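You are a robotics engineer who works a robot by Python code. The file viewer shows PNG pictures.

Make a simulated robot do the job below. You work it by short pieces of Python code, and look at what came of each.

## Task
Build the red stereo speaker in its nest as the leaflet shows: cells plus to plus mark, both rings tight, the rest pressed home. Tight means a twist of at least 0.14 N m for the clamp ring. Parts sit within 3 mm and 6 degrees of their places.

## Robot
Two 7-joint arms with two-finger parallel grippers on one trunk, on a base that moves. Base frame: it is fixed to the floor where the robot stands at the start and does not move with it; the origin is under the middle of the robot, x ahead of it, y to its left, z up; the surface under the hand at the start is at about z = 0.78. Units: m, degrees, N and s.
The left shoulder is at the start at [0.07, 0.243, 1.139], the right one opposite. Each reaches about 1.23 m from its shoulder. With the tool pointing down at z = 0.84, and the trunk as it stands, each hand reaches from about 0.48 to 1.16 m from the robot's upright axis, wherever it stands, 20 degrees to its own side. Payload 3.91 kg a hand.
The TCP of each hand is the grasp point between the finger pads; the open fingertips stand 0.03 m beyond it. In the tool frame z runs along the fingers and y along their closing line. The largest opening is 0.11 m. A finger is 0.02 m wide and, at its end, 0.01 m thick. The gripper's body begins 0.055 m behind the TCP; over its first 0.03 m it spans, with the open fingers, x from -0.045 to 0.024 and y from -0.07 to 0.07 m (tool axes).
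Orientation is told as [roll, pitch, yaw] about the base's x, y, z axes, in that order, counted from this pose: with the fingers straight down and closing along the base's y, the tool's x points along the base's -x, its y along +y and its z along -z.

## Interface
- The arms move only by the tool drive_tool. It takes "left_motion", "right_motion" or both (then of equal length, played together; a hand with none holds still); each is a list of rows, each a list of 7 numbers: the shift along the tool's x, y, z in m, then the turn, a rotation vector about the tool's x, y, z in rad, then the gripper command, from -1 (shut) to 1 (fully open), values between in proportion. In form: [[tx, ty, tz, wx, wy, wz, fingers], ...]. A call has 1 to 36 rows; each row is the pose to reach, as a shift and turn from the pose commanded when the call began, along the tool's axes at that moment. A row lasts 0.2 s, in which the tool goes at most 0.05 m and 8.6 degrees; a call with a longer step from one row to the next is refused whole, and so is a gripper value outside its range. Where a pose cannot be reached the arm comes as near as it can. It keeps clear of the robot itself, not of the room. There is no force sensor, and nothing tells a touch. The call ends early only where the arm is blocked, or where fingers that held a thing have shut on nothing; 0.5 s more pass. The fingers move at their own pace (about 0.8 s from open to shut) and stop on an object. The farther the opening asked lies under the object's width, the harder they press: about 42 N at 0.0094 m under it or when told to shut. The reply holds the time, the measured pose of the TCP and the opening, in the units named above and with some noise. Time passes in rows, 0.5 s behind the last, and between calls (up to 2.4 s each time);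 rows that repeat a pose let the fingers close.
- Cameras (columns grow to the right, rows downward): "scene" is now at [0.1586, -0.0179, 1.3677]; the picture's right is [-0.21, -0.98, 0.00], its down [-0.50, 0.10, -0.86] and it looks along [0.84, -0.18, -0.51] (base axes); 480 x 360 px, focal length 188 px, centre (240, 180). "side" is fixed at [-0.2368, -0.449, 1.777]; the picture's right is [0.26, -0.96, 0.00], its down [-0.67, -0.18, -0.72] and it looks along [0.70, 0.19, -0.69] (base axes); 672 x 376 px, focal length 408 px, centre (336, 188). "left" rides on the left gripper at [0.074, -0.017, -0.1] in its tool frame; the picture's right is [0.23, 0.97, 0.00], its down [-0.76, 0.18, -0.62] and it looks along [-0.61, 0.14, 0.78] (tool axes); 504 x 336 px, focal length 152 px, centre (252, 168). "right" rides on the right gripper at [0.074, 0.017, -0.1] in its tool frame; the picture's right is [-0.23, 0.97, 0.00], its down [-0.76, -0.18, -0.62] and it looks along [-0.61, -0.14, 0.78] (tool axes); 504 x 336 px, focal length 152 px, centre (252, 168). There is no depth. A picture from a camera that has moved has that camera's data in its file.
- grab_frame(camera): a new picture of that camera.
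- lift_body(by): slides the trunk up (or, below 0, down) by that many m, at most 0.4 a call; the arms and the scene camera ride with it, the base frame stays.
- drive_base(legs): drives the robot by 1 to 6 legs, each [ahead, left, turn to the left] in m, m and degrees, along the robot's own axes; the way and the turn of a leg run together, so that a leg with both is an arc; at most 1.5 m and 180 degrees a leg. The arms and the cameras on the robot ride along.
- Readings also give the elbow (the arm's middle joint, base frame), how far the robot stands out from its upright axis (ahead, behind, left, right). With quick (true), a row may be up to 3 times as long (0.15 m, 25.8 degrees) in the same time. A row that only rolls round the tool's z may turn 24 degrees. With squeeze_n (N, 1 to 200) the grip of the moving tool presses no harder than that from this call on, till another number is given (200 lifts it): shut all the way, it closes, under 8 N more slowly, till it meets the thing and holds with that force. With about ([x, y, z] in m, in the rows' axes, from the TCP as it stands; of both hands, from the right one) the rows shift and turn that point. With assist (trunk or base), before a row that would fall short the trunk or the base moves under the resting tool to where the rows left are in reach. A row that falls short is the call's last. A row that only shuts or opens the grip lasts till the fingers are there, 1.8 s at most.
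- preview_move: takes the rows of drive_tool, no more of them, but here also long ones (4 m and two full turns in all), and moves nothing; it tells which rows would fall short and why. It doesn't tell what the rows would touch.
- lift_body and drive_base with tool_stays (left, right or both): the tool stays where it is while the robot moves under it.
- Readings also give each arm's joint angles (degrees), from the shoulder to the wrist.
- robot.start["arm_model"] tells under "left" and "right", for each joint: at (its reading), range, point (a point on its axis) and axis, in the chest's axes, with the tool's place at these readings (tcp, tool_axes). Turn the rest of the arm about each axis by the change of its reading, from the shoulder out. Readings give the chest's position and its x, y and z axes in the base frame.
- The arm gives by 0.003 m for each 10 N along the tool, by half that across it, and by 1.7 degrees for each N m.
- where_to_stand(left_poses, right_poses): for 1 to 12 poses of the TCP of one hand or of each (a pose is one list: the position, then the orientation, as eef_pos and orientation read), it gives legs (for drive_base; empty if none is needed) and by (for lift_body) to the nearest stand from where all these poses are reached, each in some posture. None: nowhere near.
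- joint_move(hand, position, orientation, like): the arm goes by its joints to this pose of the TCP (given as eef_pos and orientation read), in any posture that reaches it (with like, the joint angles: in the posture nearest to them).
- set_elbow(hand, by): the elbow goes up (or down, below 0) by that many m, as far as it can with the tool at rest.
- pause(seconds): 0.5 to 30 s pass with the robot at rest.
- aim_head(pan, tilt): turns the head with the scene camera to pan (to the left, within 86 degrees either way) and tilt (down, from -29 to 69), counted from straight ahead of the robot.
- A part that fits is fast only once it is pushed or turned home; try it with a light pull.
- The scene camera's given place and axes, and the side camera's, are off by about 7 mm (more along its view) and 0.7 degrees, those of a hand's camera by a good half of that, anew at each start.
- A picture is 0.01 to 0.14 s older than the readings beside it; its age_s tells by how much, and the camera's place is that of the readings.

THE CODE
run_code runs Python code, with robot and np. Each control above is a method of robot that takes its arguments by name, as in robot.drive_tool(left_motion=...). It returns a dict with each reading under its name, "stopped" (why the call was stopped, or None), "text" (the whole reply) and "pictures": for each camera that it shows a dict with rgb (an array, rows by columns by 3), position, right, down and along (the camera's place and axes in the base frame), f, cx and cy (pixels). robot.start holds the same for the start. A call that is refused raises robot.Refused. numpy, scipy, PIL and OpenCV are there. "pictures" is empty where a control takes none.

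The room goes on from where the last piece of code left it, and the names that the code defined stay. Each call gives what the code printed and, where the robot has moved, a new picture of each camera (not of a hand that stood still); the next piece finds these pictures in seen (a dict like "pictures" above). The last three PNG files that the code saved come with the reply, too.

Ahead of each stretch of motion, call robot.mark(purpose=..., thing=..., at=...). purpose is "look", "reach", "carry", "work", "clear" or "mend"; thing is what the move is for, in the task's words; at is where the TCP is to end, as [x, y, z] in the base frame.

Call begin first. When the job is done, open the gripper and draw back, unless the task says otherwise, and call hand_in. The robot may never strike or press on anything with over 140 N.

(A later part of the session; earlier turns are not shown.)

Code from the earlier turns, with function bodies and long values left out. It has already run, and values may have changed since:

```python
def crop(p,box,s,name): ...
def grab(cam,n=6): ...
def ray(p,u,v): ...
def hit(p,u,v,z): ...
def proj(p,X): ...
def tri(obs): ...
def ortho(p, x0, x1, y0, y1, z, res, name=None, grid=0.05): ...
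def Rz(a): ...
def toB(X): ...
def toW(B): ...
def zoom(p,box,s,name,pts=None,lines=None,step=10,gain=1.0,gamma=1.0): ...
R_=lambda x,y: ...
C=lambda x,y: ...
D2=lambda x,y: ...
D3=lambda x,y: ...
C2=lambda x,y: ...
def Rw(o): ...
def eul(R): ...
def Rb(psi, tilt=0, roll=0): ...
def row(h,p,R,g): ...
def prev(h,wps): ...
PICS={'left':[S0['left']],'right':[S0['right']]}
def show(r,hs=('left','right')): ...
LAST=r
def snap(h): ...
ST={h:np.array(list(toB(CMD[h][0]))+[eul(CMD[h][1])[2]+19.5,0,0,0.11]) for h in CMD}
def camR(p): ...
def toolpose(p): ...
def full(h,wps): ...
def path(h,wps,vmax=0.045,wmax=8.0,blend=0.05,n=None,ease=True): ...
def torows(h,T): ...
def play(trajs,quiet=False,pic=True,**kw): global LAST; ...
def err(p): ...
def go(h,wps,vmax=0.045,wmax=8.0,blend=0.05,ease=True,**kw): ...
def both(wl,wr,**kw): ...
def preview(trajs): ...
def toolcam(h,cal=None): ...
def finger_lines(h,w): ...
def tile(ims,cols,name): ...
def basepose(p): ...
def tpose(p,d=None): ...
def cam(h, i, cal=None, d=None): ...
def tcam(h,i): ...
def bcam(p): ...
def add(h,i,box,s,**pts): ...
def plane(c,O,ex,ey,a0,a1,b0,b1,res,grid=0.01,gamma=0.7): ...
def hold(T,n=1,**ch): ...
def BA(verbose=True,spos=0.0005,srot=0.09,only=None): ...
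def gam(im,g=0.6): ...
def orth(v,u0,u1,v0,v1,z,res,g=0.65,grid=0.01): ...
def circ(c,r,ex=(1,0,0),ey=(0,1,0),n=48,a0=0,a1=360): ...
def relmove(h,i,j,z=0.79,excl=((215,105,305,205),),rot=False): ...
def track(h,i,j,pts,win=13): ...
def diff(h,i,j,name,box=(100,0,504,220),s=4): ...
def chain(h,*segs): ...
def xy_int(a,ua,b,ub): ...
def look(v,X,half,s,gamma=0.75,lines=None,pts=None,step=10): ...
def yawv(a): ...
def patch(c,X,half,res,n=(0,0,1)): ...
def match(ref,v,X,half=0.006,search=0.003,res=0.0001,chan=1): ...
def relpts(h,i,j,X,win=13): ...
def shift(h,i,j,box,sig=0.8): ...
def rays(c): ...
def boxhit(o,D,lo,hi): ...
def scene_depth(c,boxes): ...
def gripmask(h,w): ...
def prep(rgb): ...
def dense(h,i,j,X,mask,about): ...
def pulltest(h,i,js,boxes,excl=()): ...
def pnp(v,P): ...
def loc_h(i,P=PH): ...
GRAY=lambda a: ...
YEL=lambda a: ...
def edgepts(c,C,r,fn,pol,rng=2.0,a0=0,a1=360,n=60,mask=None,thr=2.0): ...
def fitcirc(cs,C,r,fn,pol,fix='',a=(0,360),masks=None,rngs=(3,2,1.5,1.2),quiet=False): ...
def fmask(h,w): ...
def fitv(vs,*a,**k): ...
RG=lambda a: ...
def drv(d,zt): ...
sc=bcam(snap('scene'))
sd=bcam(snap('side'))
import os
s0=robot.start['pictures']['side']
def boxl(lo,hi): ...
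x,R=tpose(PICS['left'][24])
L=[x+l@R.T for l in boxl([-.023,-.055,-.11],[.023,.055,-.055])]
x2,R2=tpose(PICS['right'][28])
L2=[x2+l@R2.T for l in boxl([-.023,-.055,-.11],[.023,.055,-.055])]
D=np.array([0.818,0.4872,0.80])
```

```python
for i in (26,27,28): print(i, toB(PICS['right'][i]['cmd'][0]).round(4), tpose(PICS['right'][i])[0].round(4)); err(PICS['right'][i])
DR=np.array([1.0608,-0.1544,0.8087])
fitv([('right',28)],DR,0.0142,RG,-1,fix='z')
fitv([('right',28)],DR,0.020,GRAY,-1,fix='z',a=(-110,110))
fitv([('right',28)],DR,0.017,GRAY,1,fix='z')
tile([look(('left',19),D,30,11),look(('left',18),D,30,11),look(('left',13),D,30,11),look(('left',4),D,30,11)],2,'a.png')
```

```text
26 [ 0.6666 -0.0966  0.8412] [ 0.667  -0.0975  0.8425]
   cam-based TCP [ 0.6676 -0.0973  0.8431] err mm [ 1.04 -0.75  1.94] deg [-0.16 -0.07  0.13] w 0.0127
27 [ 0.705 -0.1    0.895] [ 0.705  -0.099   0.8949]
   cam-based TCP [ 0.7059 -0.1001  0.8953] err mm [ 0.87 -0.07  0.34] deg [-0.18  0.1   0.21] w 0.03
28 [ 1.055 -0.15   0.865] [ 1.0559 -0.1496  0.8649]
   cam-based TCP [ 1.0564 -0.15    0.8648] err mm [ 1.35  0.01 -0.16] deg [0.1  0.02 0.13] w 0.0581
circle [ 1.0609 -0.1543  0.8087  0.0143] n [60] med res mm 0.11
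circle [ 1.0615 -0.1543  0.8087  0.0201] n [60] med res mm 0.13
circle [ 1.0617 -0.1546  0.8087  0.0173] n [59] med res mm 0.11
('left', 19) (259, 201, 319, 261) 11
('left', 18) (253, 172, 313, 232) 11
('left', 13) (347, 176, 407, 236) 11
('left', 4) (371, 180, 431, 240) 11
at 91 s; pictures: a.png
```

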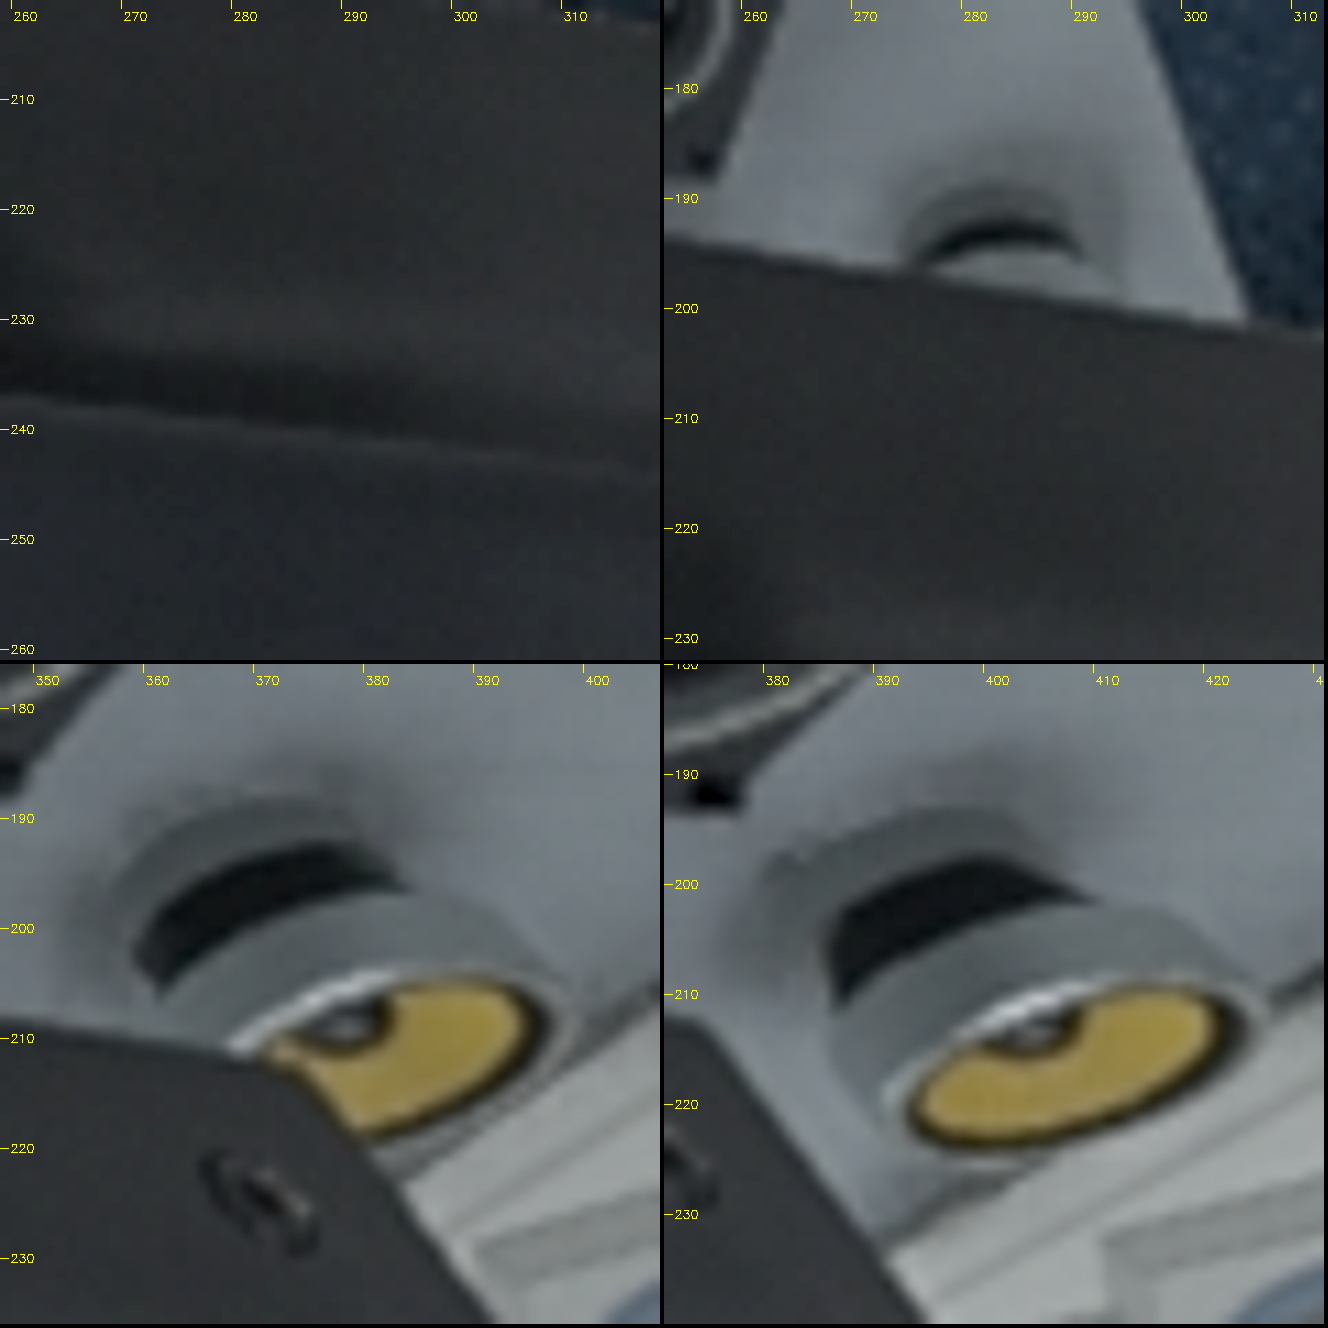

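```python
vs=[('left',i) for i in (2,3,4,12,13)]
y=fitv(vs,[0.818,0.4872,0.8087],0.0143,RG,-1,fix='r')
y2=fitv(vs,[0.818,0.4872,0.8087],0.0172,GRAY,1,fix='r',rngs=(1.5,1.2,1.2))
C=y[:2]
L=[circ([*C,0.779],0.014,a0=60,a1=240),circ([*C,0.7987],0.02,a0=60,a1=240),circ([*C,0.8087],0.02)]
tile([look(('left',i),D,26,13,lines=L) for i in (2,3,4,13)],2,'a.png')
```

```text
circle [0.8171 0.4876 0.8092 0.0143] n [56, 51, 47, 53, 28] med res mm 0.39
circle [0.8168 0.4877 0.8104 0.0172] n [58, 60, 57, 51, 33] med res mm 0.4
('left', 2) (326, 152, 378, 204) 13
('left', 3) (364, 172, 416, 224) 13
('left', 4) (375, 184, 427, 236) 13
('left', 13) (351, 180, 403, 232) 13
at 91 s; pictures: a.png
```

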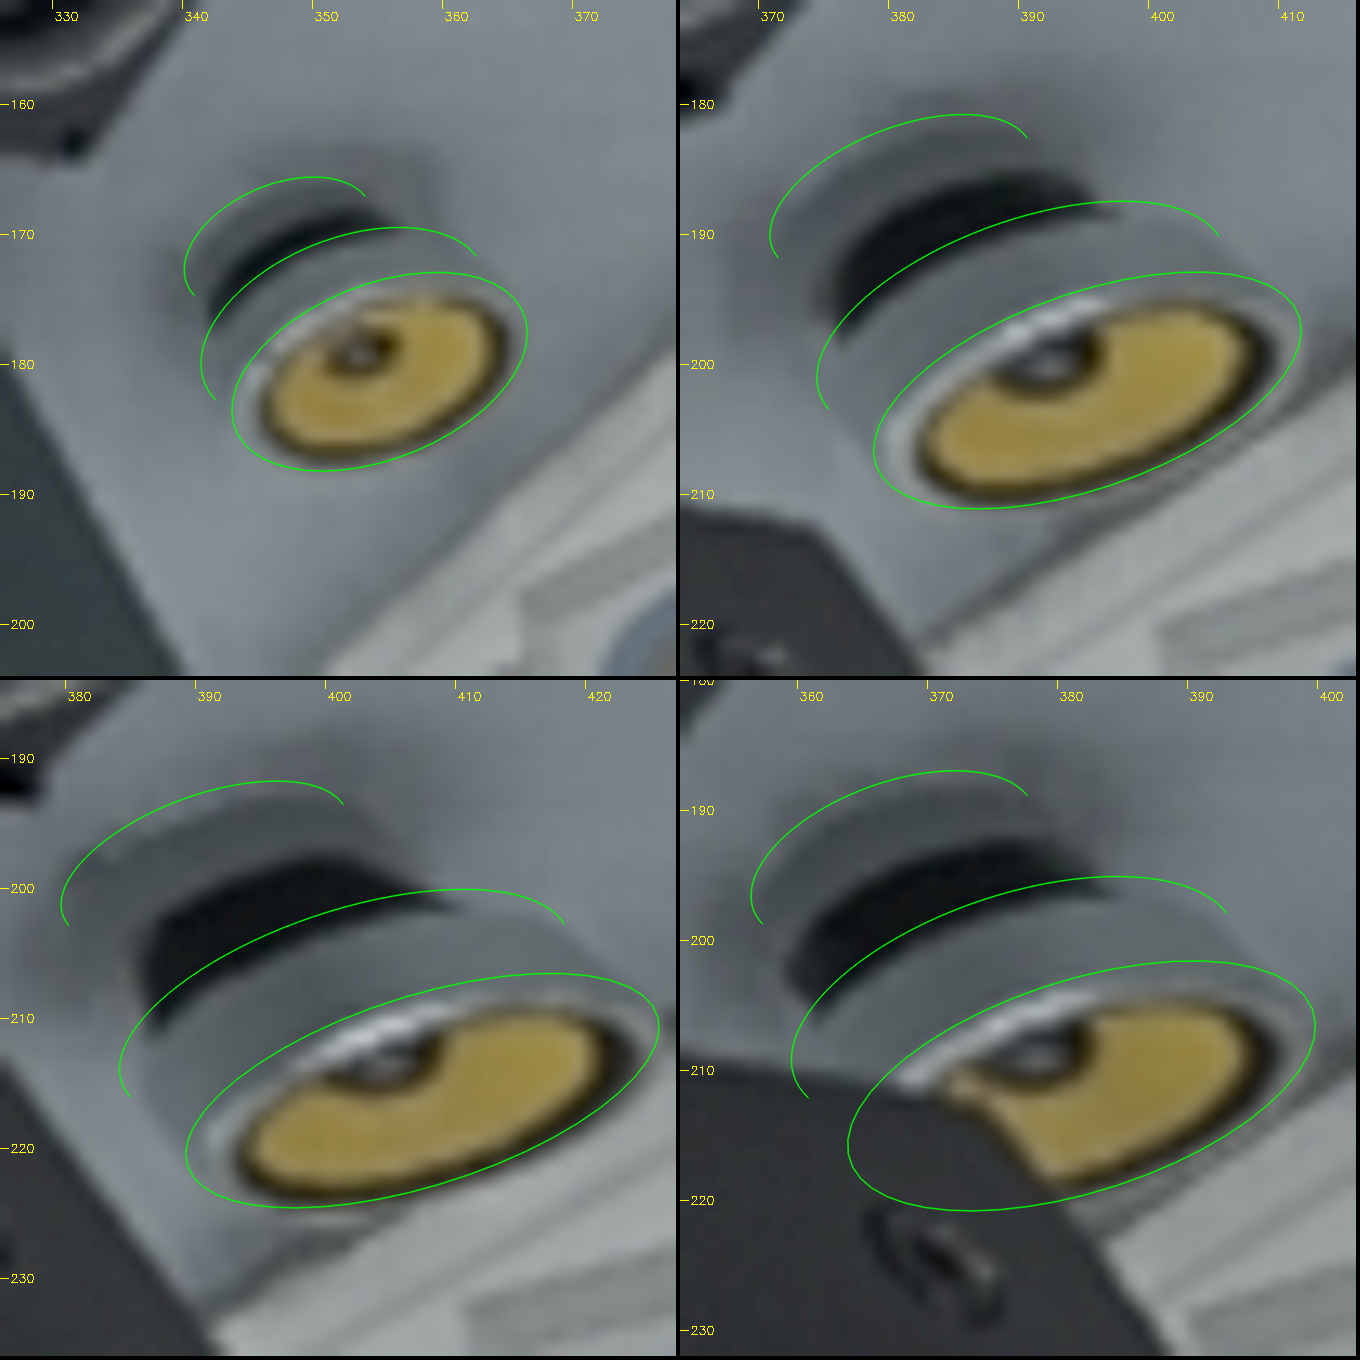

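```python
def pad(T,n):
    return np.vstack([T]+[T[-1]]*(n-len(T))) if n>len(T) else T
robot.mark(purpose='clear',thing='baffle',at=list(toW([0.6694,-0.011,0.8655])))
T=hold(path('left',[dict(z=0.8657)],ease=False),1,w=0.076)
play({'left':T},pic=False)
wl=[dict(z=0.94),dict(u=0.80,v=0.25,z=0.985,psi=30,w=0.066),dict(u=0.825,v=0.487,z=0.975,psi=-22,w=0.056),dict(z=0.895)]
TL=path('left',wl); n=len(TL)
TR=path('right',[dict(u=1.0601,v=-0.1547,z=0.848,w=0.054),dict(z=0.836)],vmax=0.008)
TR=np.vstack([ST['right']]*(n-len(TR))+[TR])
TL=hold(TL,1); TR=hold(TR,1,w=0)
preview({'left':TL,'right':TR})
```

```text
{"left joints allow a turn about the tool's z of": [350.0, -10.0]}
t 91.6 stopped: None
  left B [ 0.6693 -0.0103  0.8657] ori [0.0, 0.0, 69.0] w 0.076 err mm [-0.1  0.7  0. ] deg [ 0.   0.  -0.1] q [121.2, -9.4, -125.2, 107.0, 115.8, -46.3, 170.2] elb [0.564 0.36  1.394]
rows 20 every row is in reach
at 92 s; pictures: scene, left, side
```

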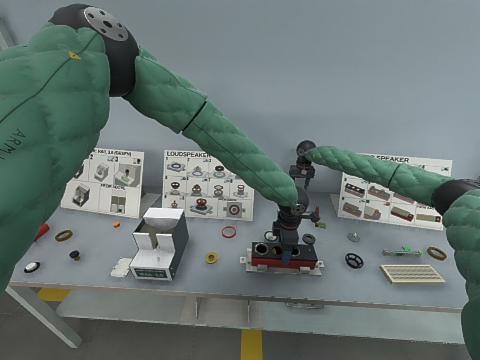

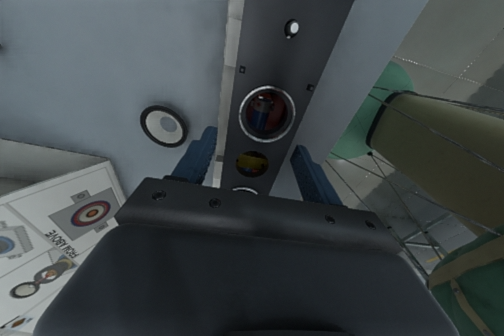

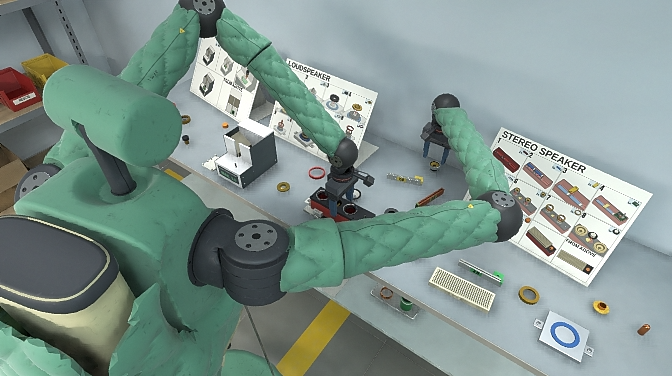

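```python
p=snap('left')
robot.mark(purpose='reach',thing='drivers',at=list(toW([1.0601,-0.1547,0.836])))
play({'left':TL,'right':TR})
il,ir=len(PICS['left'])-1,len(PICS['right'])-1
tile([zoom(PICS['left'][il],(0,0,504,336),2.4,None,step=40,gamma=.75),zoom(PICS['right'][ir],(190,95,310,175),9,None,gamma=.75)],1,'h.png')
```

```text
left pic 25
{"left joints allow a turn about the tool's z of": [190.0, -160.0], "right joints allow a turn about the tool's z of": [310.0, -30.0]}
t 97.1 stopped: None
  left B [0.8244 0.4876 0.897 ] ori [0.0, 0.2, -41.3] w 0.0551 err mm [-0.6  0.6  2. ] deg [0.07 0.19 0.2 ] q [108.8, 37.6, -121.5, 98.2, 102.5, -68.6, 17.9] elb [0.431 0.759 1.265]
  right B [ 1.0605 -0.1537  0.8356] ori [0.3, 0.2, -19.4] w 0.038 err mm [ 0.4  1.  -0.4] deg [0.3 0.2 0.1] q [79.3, 55.0, -84.8, 79.3, -95.3, 84.9, -141.4] elb [ 0.638 -0.436  1.08 ]
left pic 26
   cam-based TCP [0.8258 0.4889 0.8944] err mm [ 0.8   1.9  -0.58] deg [0.02 0.29 0.17] w 0.0551
right pic 29
   cam-based TCP [ 1.0604 -0.1549  0.8368] err mm [ 0.27 -0.22  0.76] deg [0.17 0.3  0.07] w 0.038
at 97 s; pictures: scene, right, left, side, h.png
```

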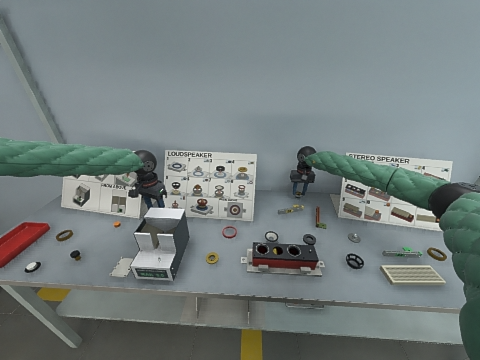

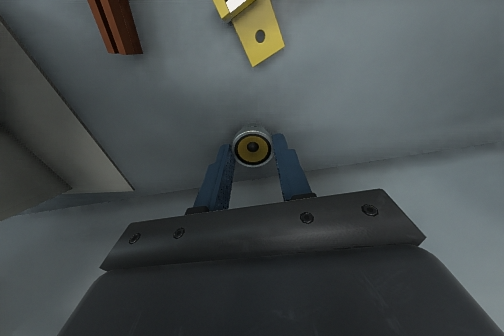

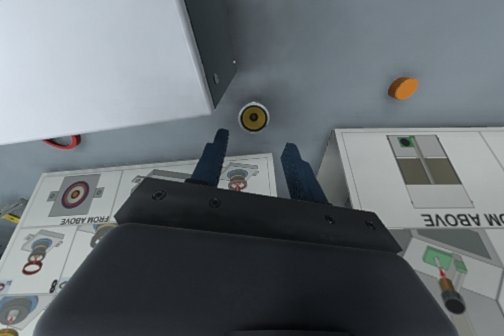

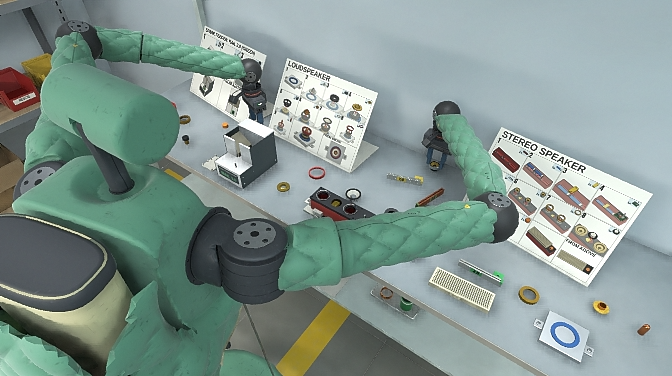

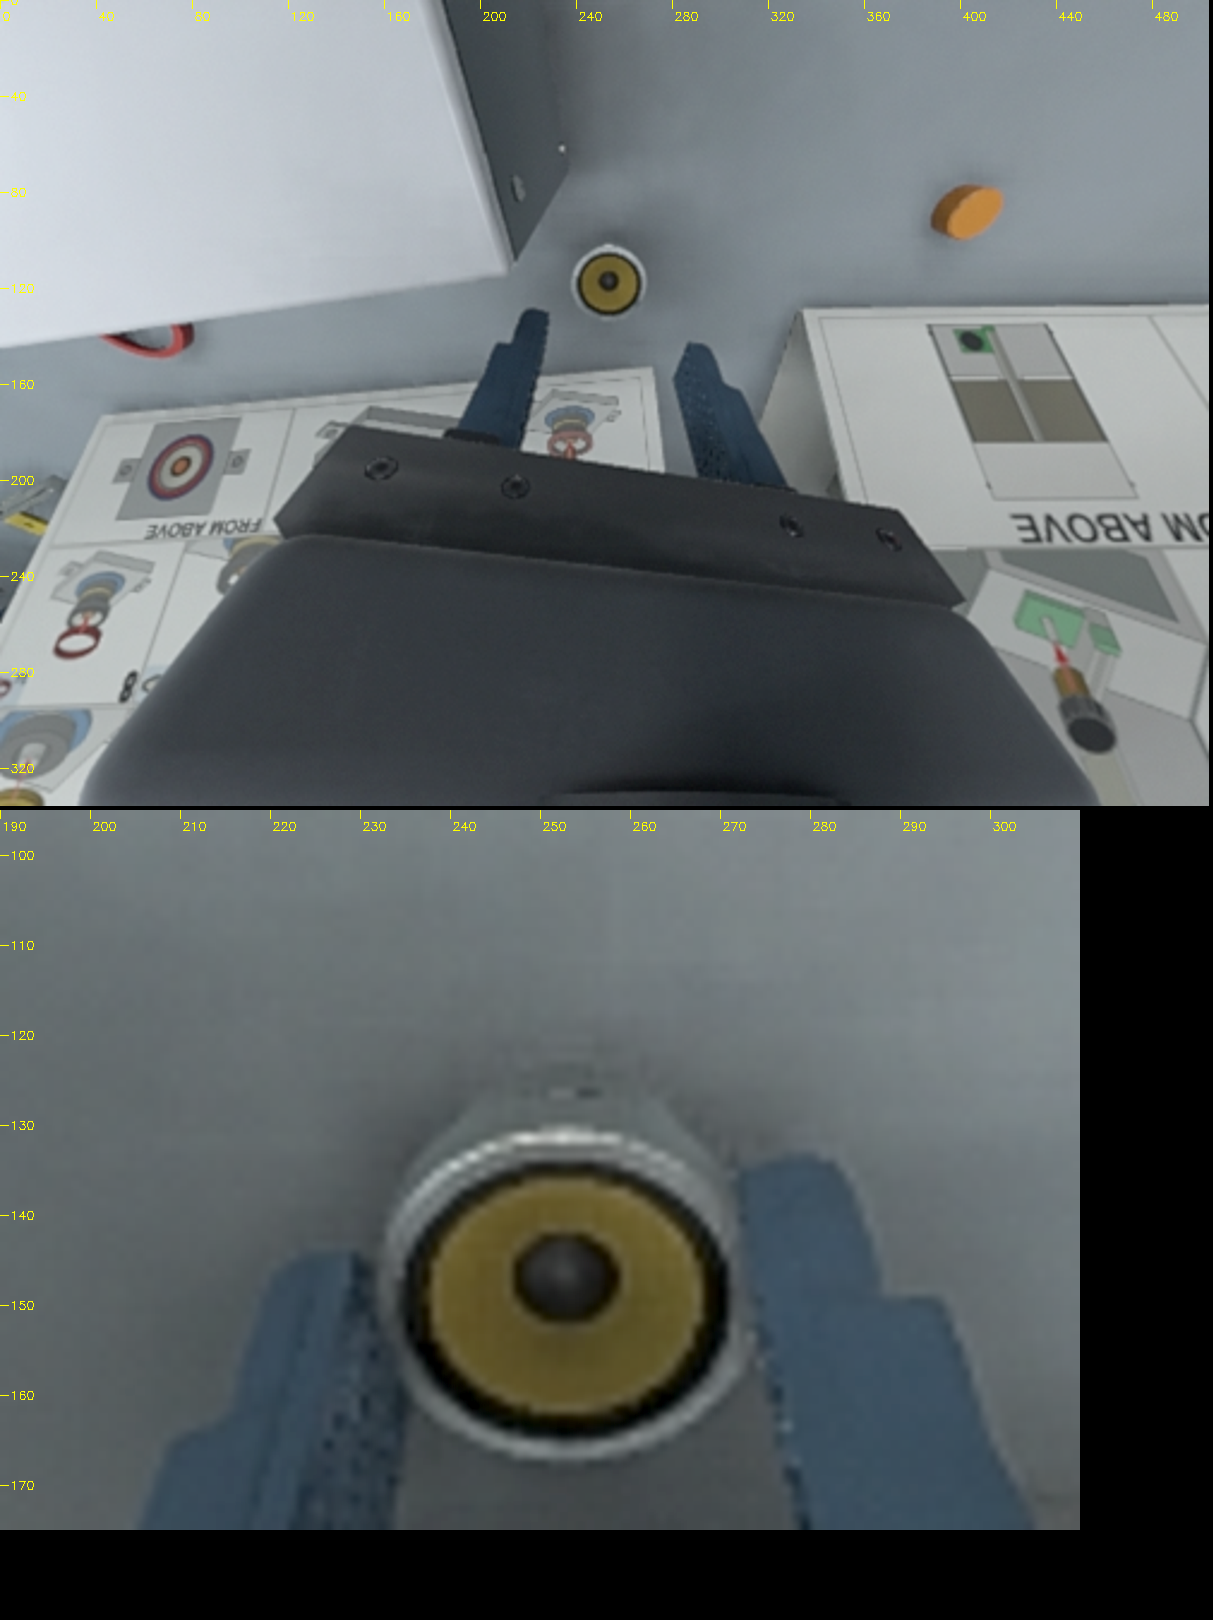

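```python
def inhand(h,i,C,r,fn,pol,**k):
    return fitcirc([tcam(h,i)],C,r,fn,pol,masks=[fmask(h,PICS[h][i]['w'])] if k.pop('mask',False) else None,**k)
inhand('right',29,[0,0,0.027],0.0143,RG,-1,fix='r')
inhand('right',29,[0,0,0.027],0.0143,RG,-1,fix='v')
inhand('right',29,[0,0,0.0265],0.0172,GRAY,1,fix='r')
fitv([('right',28),('right',29)],DR,0.0143,RG,-1)
fitv([('right',29)],DR,0.0143,RG,-1,fix='z')
print('left')
fitv([('left',26)],[0.8171,0.4876,0.8087],0.0143,RG,-1,fix='z')
fitv([('left',26)]+vs,[0.8171,0.4876,0.8087],0.0143,RG,-1,fix='r')
c=cam('left',26); print(c['position'], tpose(PICS['left'][26])[0])
print('bottom corner',hit(c,237,70,0.779))
for z in (0.92,0.924,0.928,0.932): print(z,hit(c,214,110,z),hit(c,212,113.5,z),hit(c,0,145,z),hit(c,184,0,z))
sc=bcam(snap('scene')); sd=bcam(snap('side'))
tile([look(sc,[0.77,0.476,0.93],35,10,gamma=.6),look(sd,[0.77,0.476,0.93],35,10,gamma=.6),look(('left',26),[0.77,0.476,0.85],50,7)],2,'a.png')
```

```text
circle [-0.0002  0.      0.0274  0.0143] n [60] med res mm 0.09
circle [-0.0003  0.      0.0275  0.0143] n [60] med res mm 0.09
circle [-0.0007 -0.0001  0.0267  0.0172] n [60] med res mm 0.09
circle [ 1.0623 -0.1546  0.806   0.0146] n [60, 60] med res mm 0.11
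circle [ 1.0607 -0.1541  0.8087  0.0143] n [60] med res mm 0.09
left
circle [0.8201 0.4873 0.8087 0.0144] n [60] med res mm 0.12
circle [0.8194 0.4864 0.8079 0.0143] n [53, 55, 51, 46, 53, 28] med res mm 0.47
[0.7496 0.495  0.9975] [0.8252 0.4883 0.8957]
bottom corner [0.7685 0.4745 0.779 ]
0.92 [0.7711 0.4728 0.92  ] [0.7726 0.4712 0.92  ] [0.7713 0.3447 0.92  ] [0.7335 0.4739 0.92  ]
0.924 [0.77   0.4739 0.924 ] [0.7714 0.4725 0.924 ] [0.7702 0.3525 0.924 ] [0.7343 0.475  0.924 ]
0.928 [0.7689 0.4751 0.928 ] [0.7702 0.4737 0.928 ] [0.7691 0.3602 0.928 ] [0.7351 0.4761 0.928 ]
0.932 [0.7678 0.4762 0.932 ] [0.769  0.4749 0.932 ] [0.768 0.368 0.932] [0.736  0.4772 0.932 ]
cam (114, 171, 184, 241) 10
cam (213, 83, 283, 153) 10
('left', 26) (183, 31, 283, 131) 7
at 97 s; pictures: a.png
```

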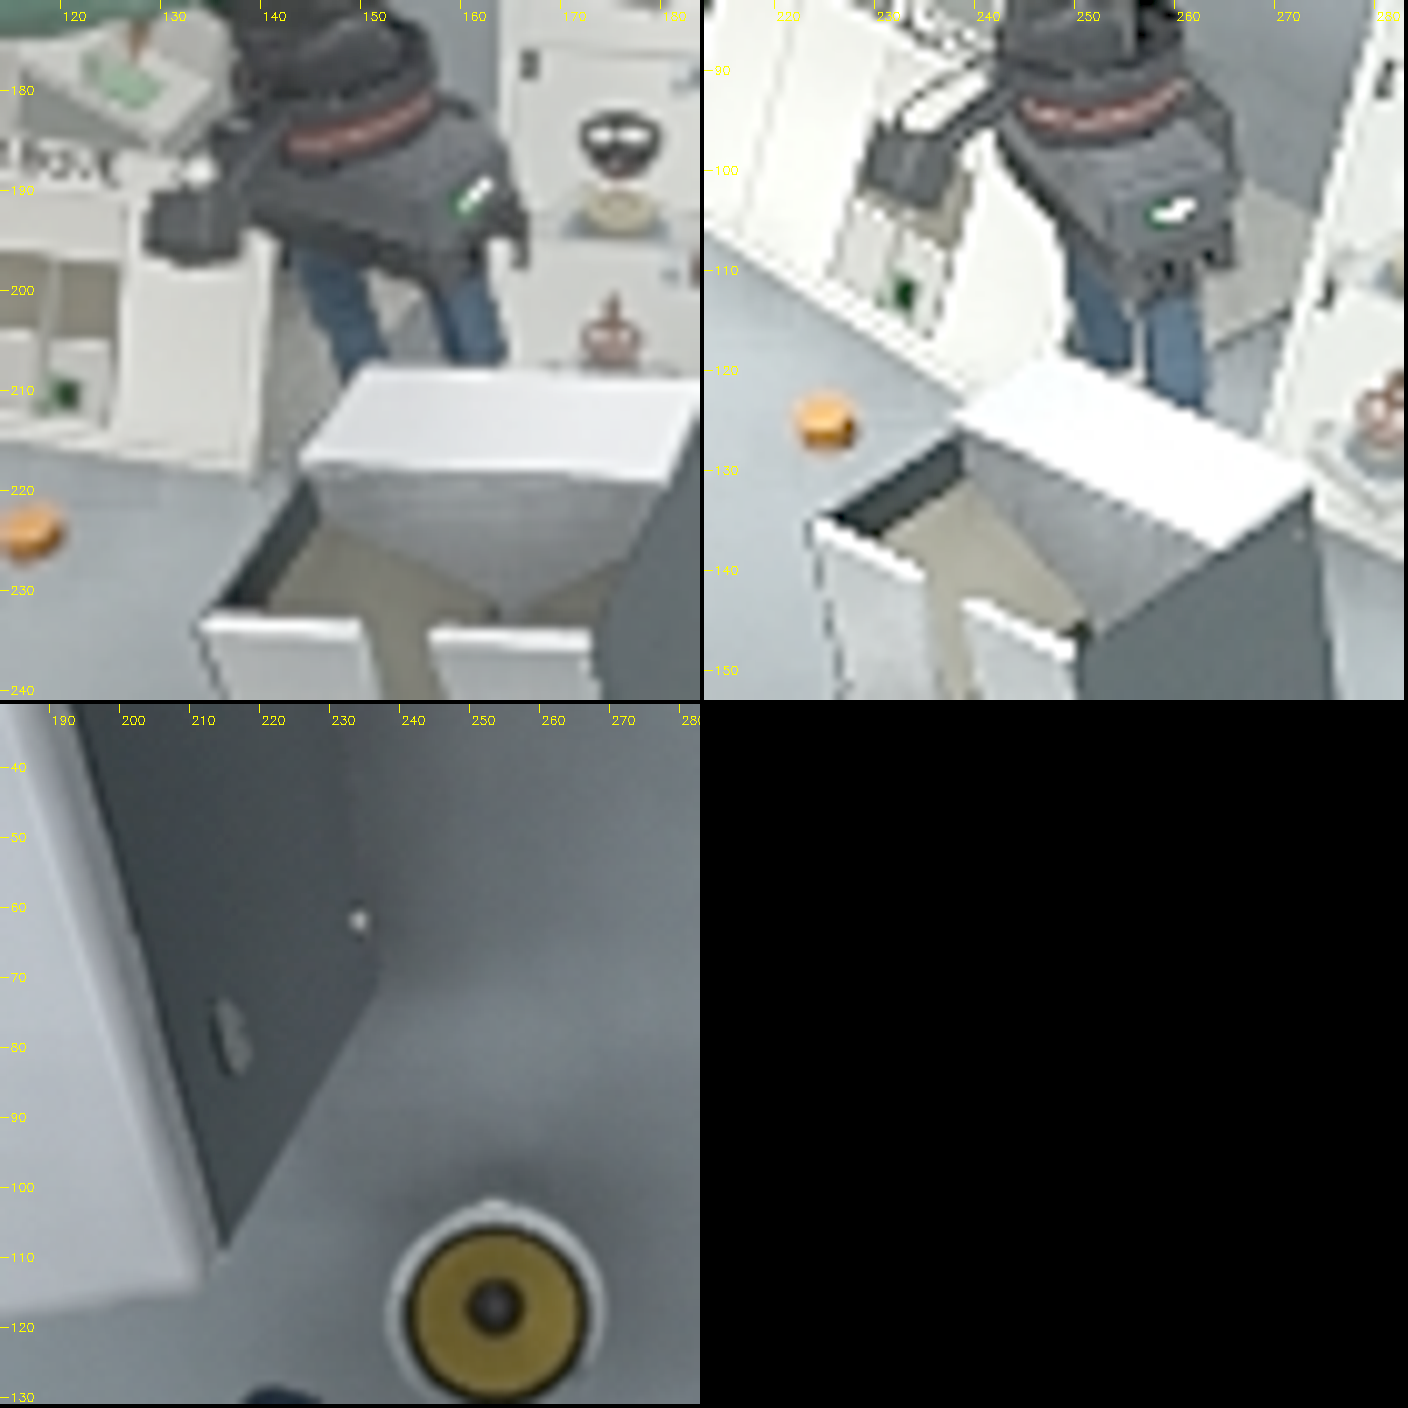

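```python
tc=toolcam('left')
for q in [(114,217),(402,250),(146,177),(373,211)]:
    d=ray(tc,*q); print((tc['position']+d*(0.023-tc['position'][0])/d[0]).round(4))
wr=[dict(z=0.90),dict(u=0.72,v=-0.058,z=0.935),dict(u=0.668,v=-0.0433,z=0.916)]
TR=path('right',wr,vmax=0.04); n=len(TR)
TL=path('left',[dict(u=0.8217,v=0.4851,z=0.87,w=0.054),dict(z=0.8364)],n=n)
TL=hold(TL,1,w=0); TR=hold(TR,1)
preview({'left':TL,'right':TR})
```

```text
[ 0.023  -0.0542 -0.074 ]
[ 0.023   0.0535 -0.0738]
[ 0.023  -0.0543 -0.0555]
[ 0.023   0.0534 -0.0547]
rows 15 every row is in reach
at 97 s; pictures: scene, side
```

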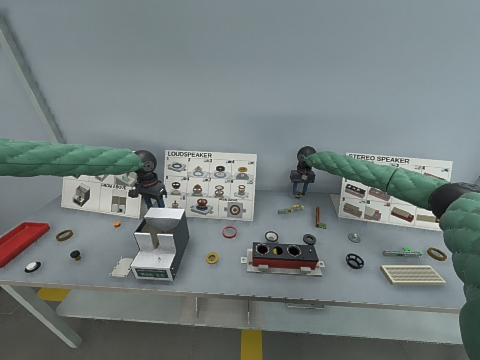

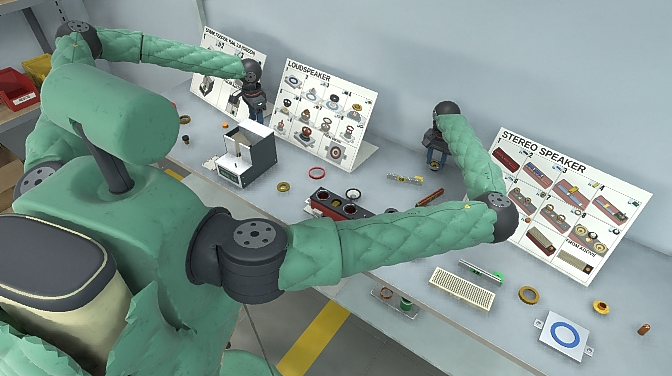

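```python
robot.mark(purpose='carry',thing='right driver',at=list(toW([0.668,-0.0433,0.916])))
play({'left':TL,'right':TR})
il,ir=len(PICS['left'])-1,len(PICS['right'])-1
inhand('right',ir,[0,0,0.027],0.0143,RG,-1,fix='r')
inhand('left',il,[0.0025,0,0.027],0.0143,RG,-1,fix='r')
A=np.array([0.6686,-0.043,0.848]);Bc=np.array([0.6706,0.063,0.848]);M=np.array([0.6696,0.010,0.842])
tile([zoom(PICS['right'][ir],(170,70,410,190),6,None,gamma=.65,lines=[proj(cam('right',ir),l) for l in (circ(A,.023),circ(Bc,.023),circ(M,.01725))]),zoom(PICS['left'][il],(190,95,310,175),8,None,gamma=.75)],1,'h.png')
```

```text
{"left joints allow a turn about the tool's z of": [190.0, -160.0], "right joints allow a turn about the tool's z of": [270.0, -70.0]}
t 101.0 stopped: None
  left B [0.8213 0.4865 0.8351] ori [0.2, -0.2, -41.4] w 0.038 err mm [-0.4  1.4 -1.3] deg [ 0.11 -0.26  0.1 ] q [105.1, 36.7, -123.0, 97.6, 99.2, -64.8, 19.2] elb [0.44  0.756 1.239]
  right B [ 0.6676 -0.043   0.9165] ori [0.2, 0.1, -19.4] w 0.038 err mm [-0.4  0.3  0.5] deg [0.2 0.1 0.1] q [81.4, 69.0, -84.1, 136.5, -93.9, 90.4, -98.4] elb [ 0.551 -0.537  1.109]
left pic 27
   cam-based TCP [0.8219 0.4862 0.8358] err mm [ 0.25  1.12 -0.58] deg [ 0.15 -0.11  0.07] w 0.038
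right pic 30
   cam-based TCP [ 0.6693 -0.0443  0.9164] err mm [ 1.33 -0.98  0.39] deg [0.2  0.19 0.1 ] w 0.038
circle [-0.0001  0.      0.0273  0.0143] n [60] med res mm 0.09
circle [ 0.0029 -0.0004  0.0263  0.0143] n [60] med res mm 0.09
at 101 s; pictures: scene, right, left, side, h.png
```

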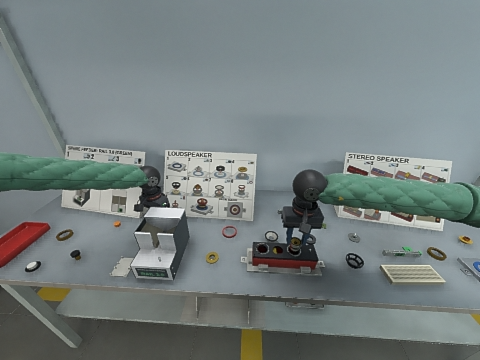

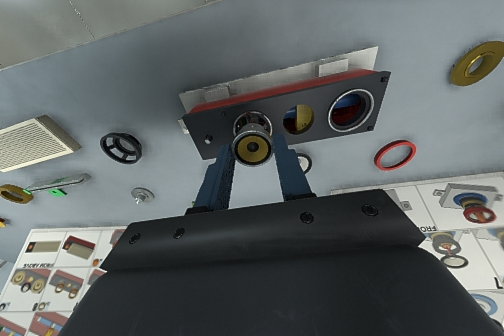

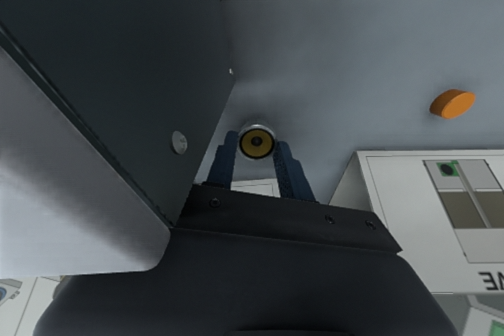

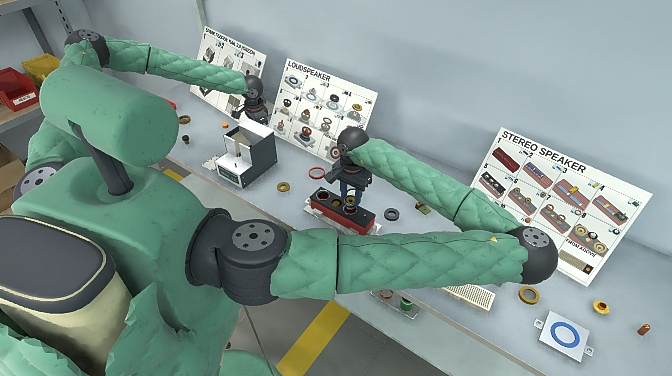

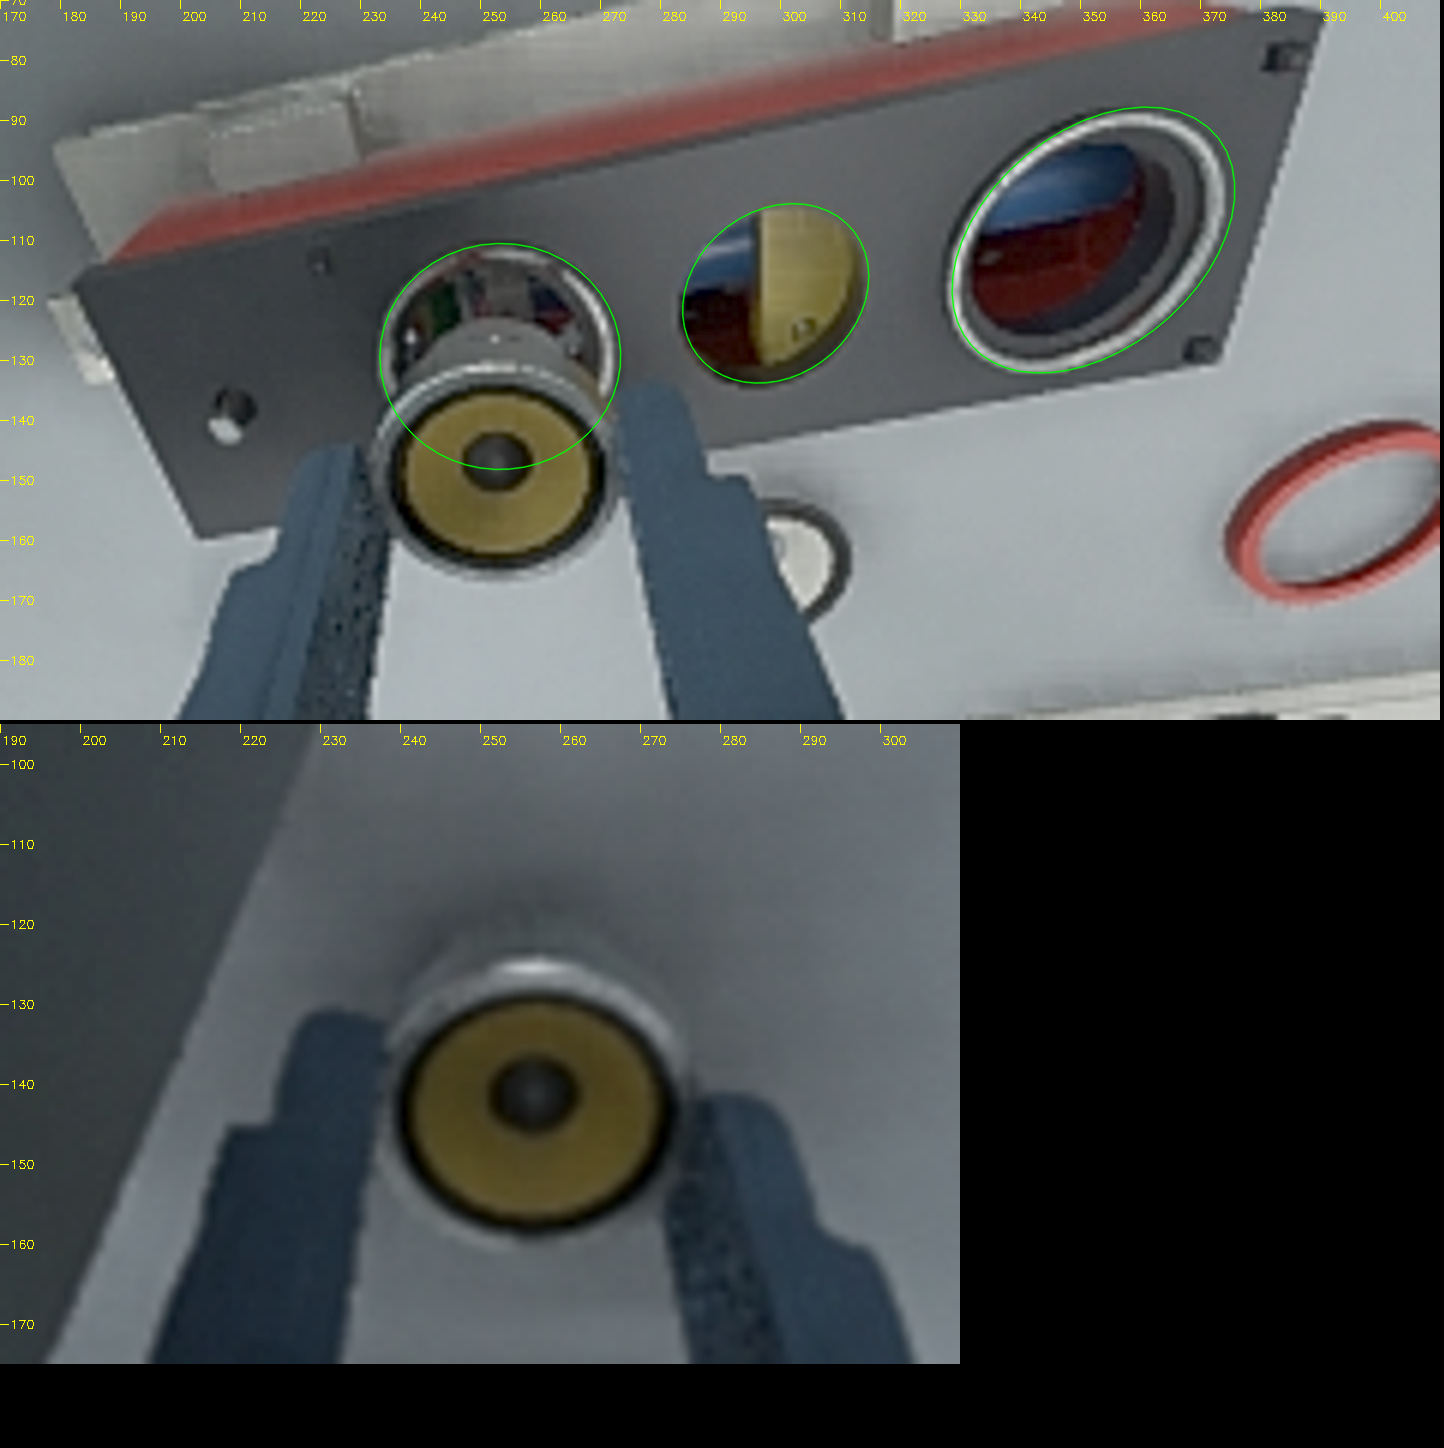

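```python
v=[('right',30)]
a=fitv(v,A,0.0218,GRAY,2,fix='z',a=(85,275))
b=fitv(v,Bc,0.0218,GRAY,2,fix='z')
a2=fitv(v,A,b[3],GRAY,2,fix='zr',a=(85,275))
m=fitv(v,M,0.01725,GRAY,0,fix='z')
fitv([('left',25)],A,0.0218,GRAY,2,fix='z')
fitv([('left',25),('right',30)],A,0.0218,GRAY,2,a=(85,275))
x,R=tpose(PICS['right'][30]); print('tcp',x,'driver top',x+R@[-0.0001,0,0.0263],'flange bottom',x+R@[-0.0001,0,0.0363])
dl=[x+circ([-0.0001,0,z],r)@R.T for z,r in ((0.0263,.02),(0.0363,.02),(0.0563,.014))]
sc=bcam(snap('scene')); sd=bcam(snap('side'))
tile([look(('right',30),A+[0,0,.015],32,11,lines=dl),look(('right',30),Bc,32,11,lines=[circ([*b[:2],0.842],.0205),circ([*b[:2],0.842],.01725),circ([*b[:2],0.842],.023)],gamma=.55),look(sc,A+[0,0,.015],22,16),look(sd,A+[0,0,.015],22,16)],2,'a.png')
```

```text
circle [ 0.6684 -0.0436  0.848   0.0214] n [60] med res mm 0.11
circle [0.6707 0.062  0.848  0.0215] n [60] med res mm 0.11
circle [ 0.6686 -0.0437  0.848   0.0215] n [60] med res mm 0.11
circle [0.6705 0.0095 0.842  0.0174] n [57] med res mm 0.12
circle [ 0.6682 -0.0428  0.848   0.0214] n [59] med res mm 0.07
circle [ 0.6682 -0.0433  0.8489  0.0212] n [57, 58] med res mm 0.16
tcp [ 0.6685 -0.0436  0.9165] driver top [ 0.6686 -0.0435  0.8902] flange bottom [ 0.6685 -0.0435  0.8802]
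('right', 30) (221, 104, 285, 168) 11
('right', 30) (319, 79, 383, 143) 11
cam (273, 223, 317, 267) 16
cam (329, 184, 373, 228) 16
at 101 s; pictures: a.png
```

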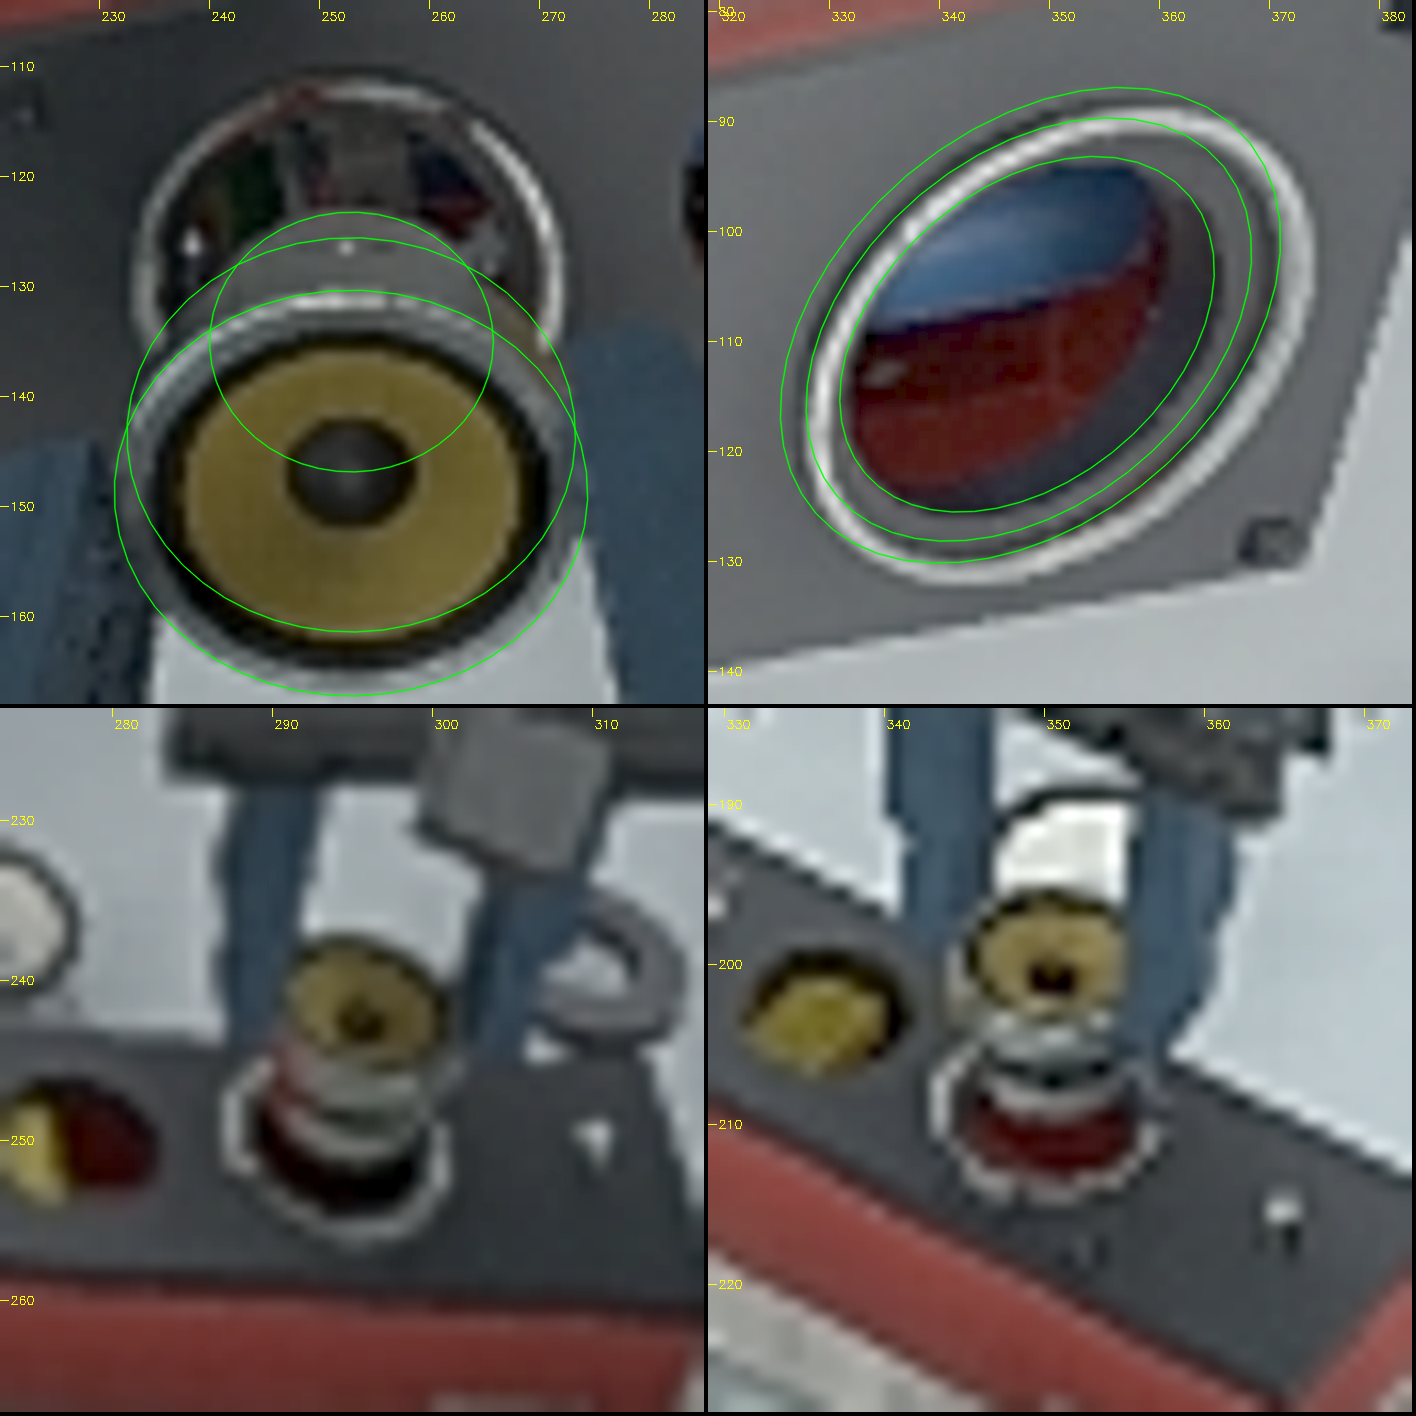

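```python
robot.mark(purpose='carry',thing='right driver',at=list(toW([0.668,-0.0434,0.8775])))
T=chain('right',([dict(u=0.668,v=-0.0434,z=0.890)],dict(vmax=0.014,ease=False)),([dict(z=0.8775)],dict(vmax=0.0045,ease=False)))
play({'right':T})
ir=len(PICS['right'])-1
inhand('right',ir,[0,0,0.027],0.0143,RG,-1,fix='r')
fitv([('right',ir)],Bc,0.0215,GRAY,2,fix='z'); fitv([('right',ir),('right',30)],Bc,0.0215,GRAY,2); fitv([('right',ir),('right',30)],M,0.01725,GRAY,0)
sc=bcam(snap('scene')); sd=bcam(snap('side'))
tile([look(('right',ir),A,36,10,gamma=.6),look(('right',ir),Bc,36,10,gamma=.6),look(sc,A,20,18),look(sd,A,20,18)],2,'a.png')
```

```text
{"right joints allow a turn about the tool's z of": [270.0, -70.0]}
t 102.2 stopped: None
  right B [ 0.6678 -0.0436  0.8804] ori [0.2, 0.1, -19.4] w 0.038 err mm [-0.2 -0.2  2.9] deg [0.2 0.1 0.1] q [78.2, 68.9, -85.7, 136.1, -98.0, 88.1, -98.5] elb [ 0.55  -0.532  1.095]
right pic 31
   cam-based TCP [ 0.6695 -0.044   0.8814] err mm [ 1.51 -0.56  3.88] deg [0.15 0.21 0.02] w 0.038
circle [-0.0001  0.0001  0.0272  0.0143] n [60] med res mm 0.1
circle [0.6716 0.0623 0.848  0.0216] n [60] med res mm 0.11
circle [0.6689 0.0595 0.8522 0.0209] n [60, 60] med res mm 0.18
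circle [0.6673 0.0078 0.8492 0.0166] n [52, 56] med res mm 0.12
('right', 31) (217, 110, 289, 182) 10
('right', 31) (336, 89, 408, 161) 10
cam (274, 228, 314, 268) 18
cam (331, 189, 371, 229) 18
at 102 s; pictures: scene, right, side, a.png
```

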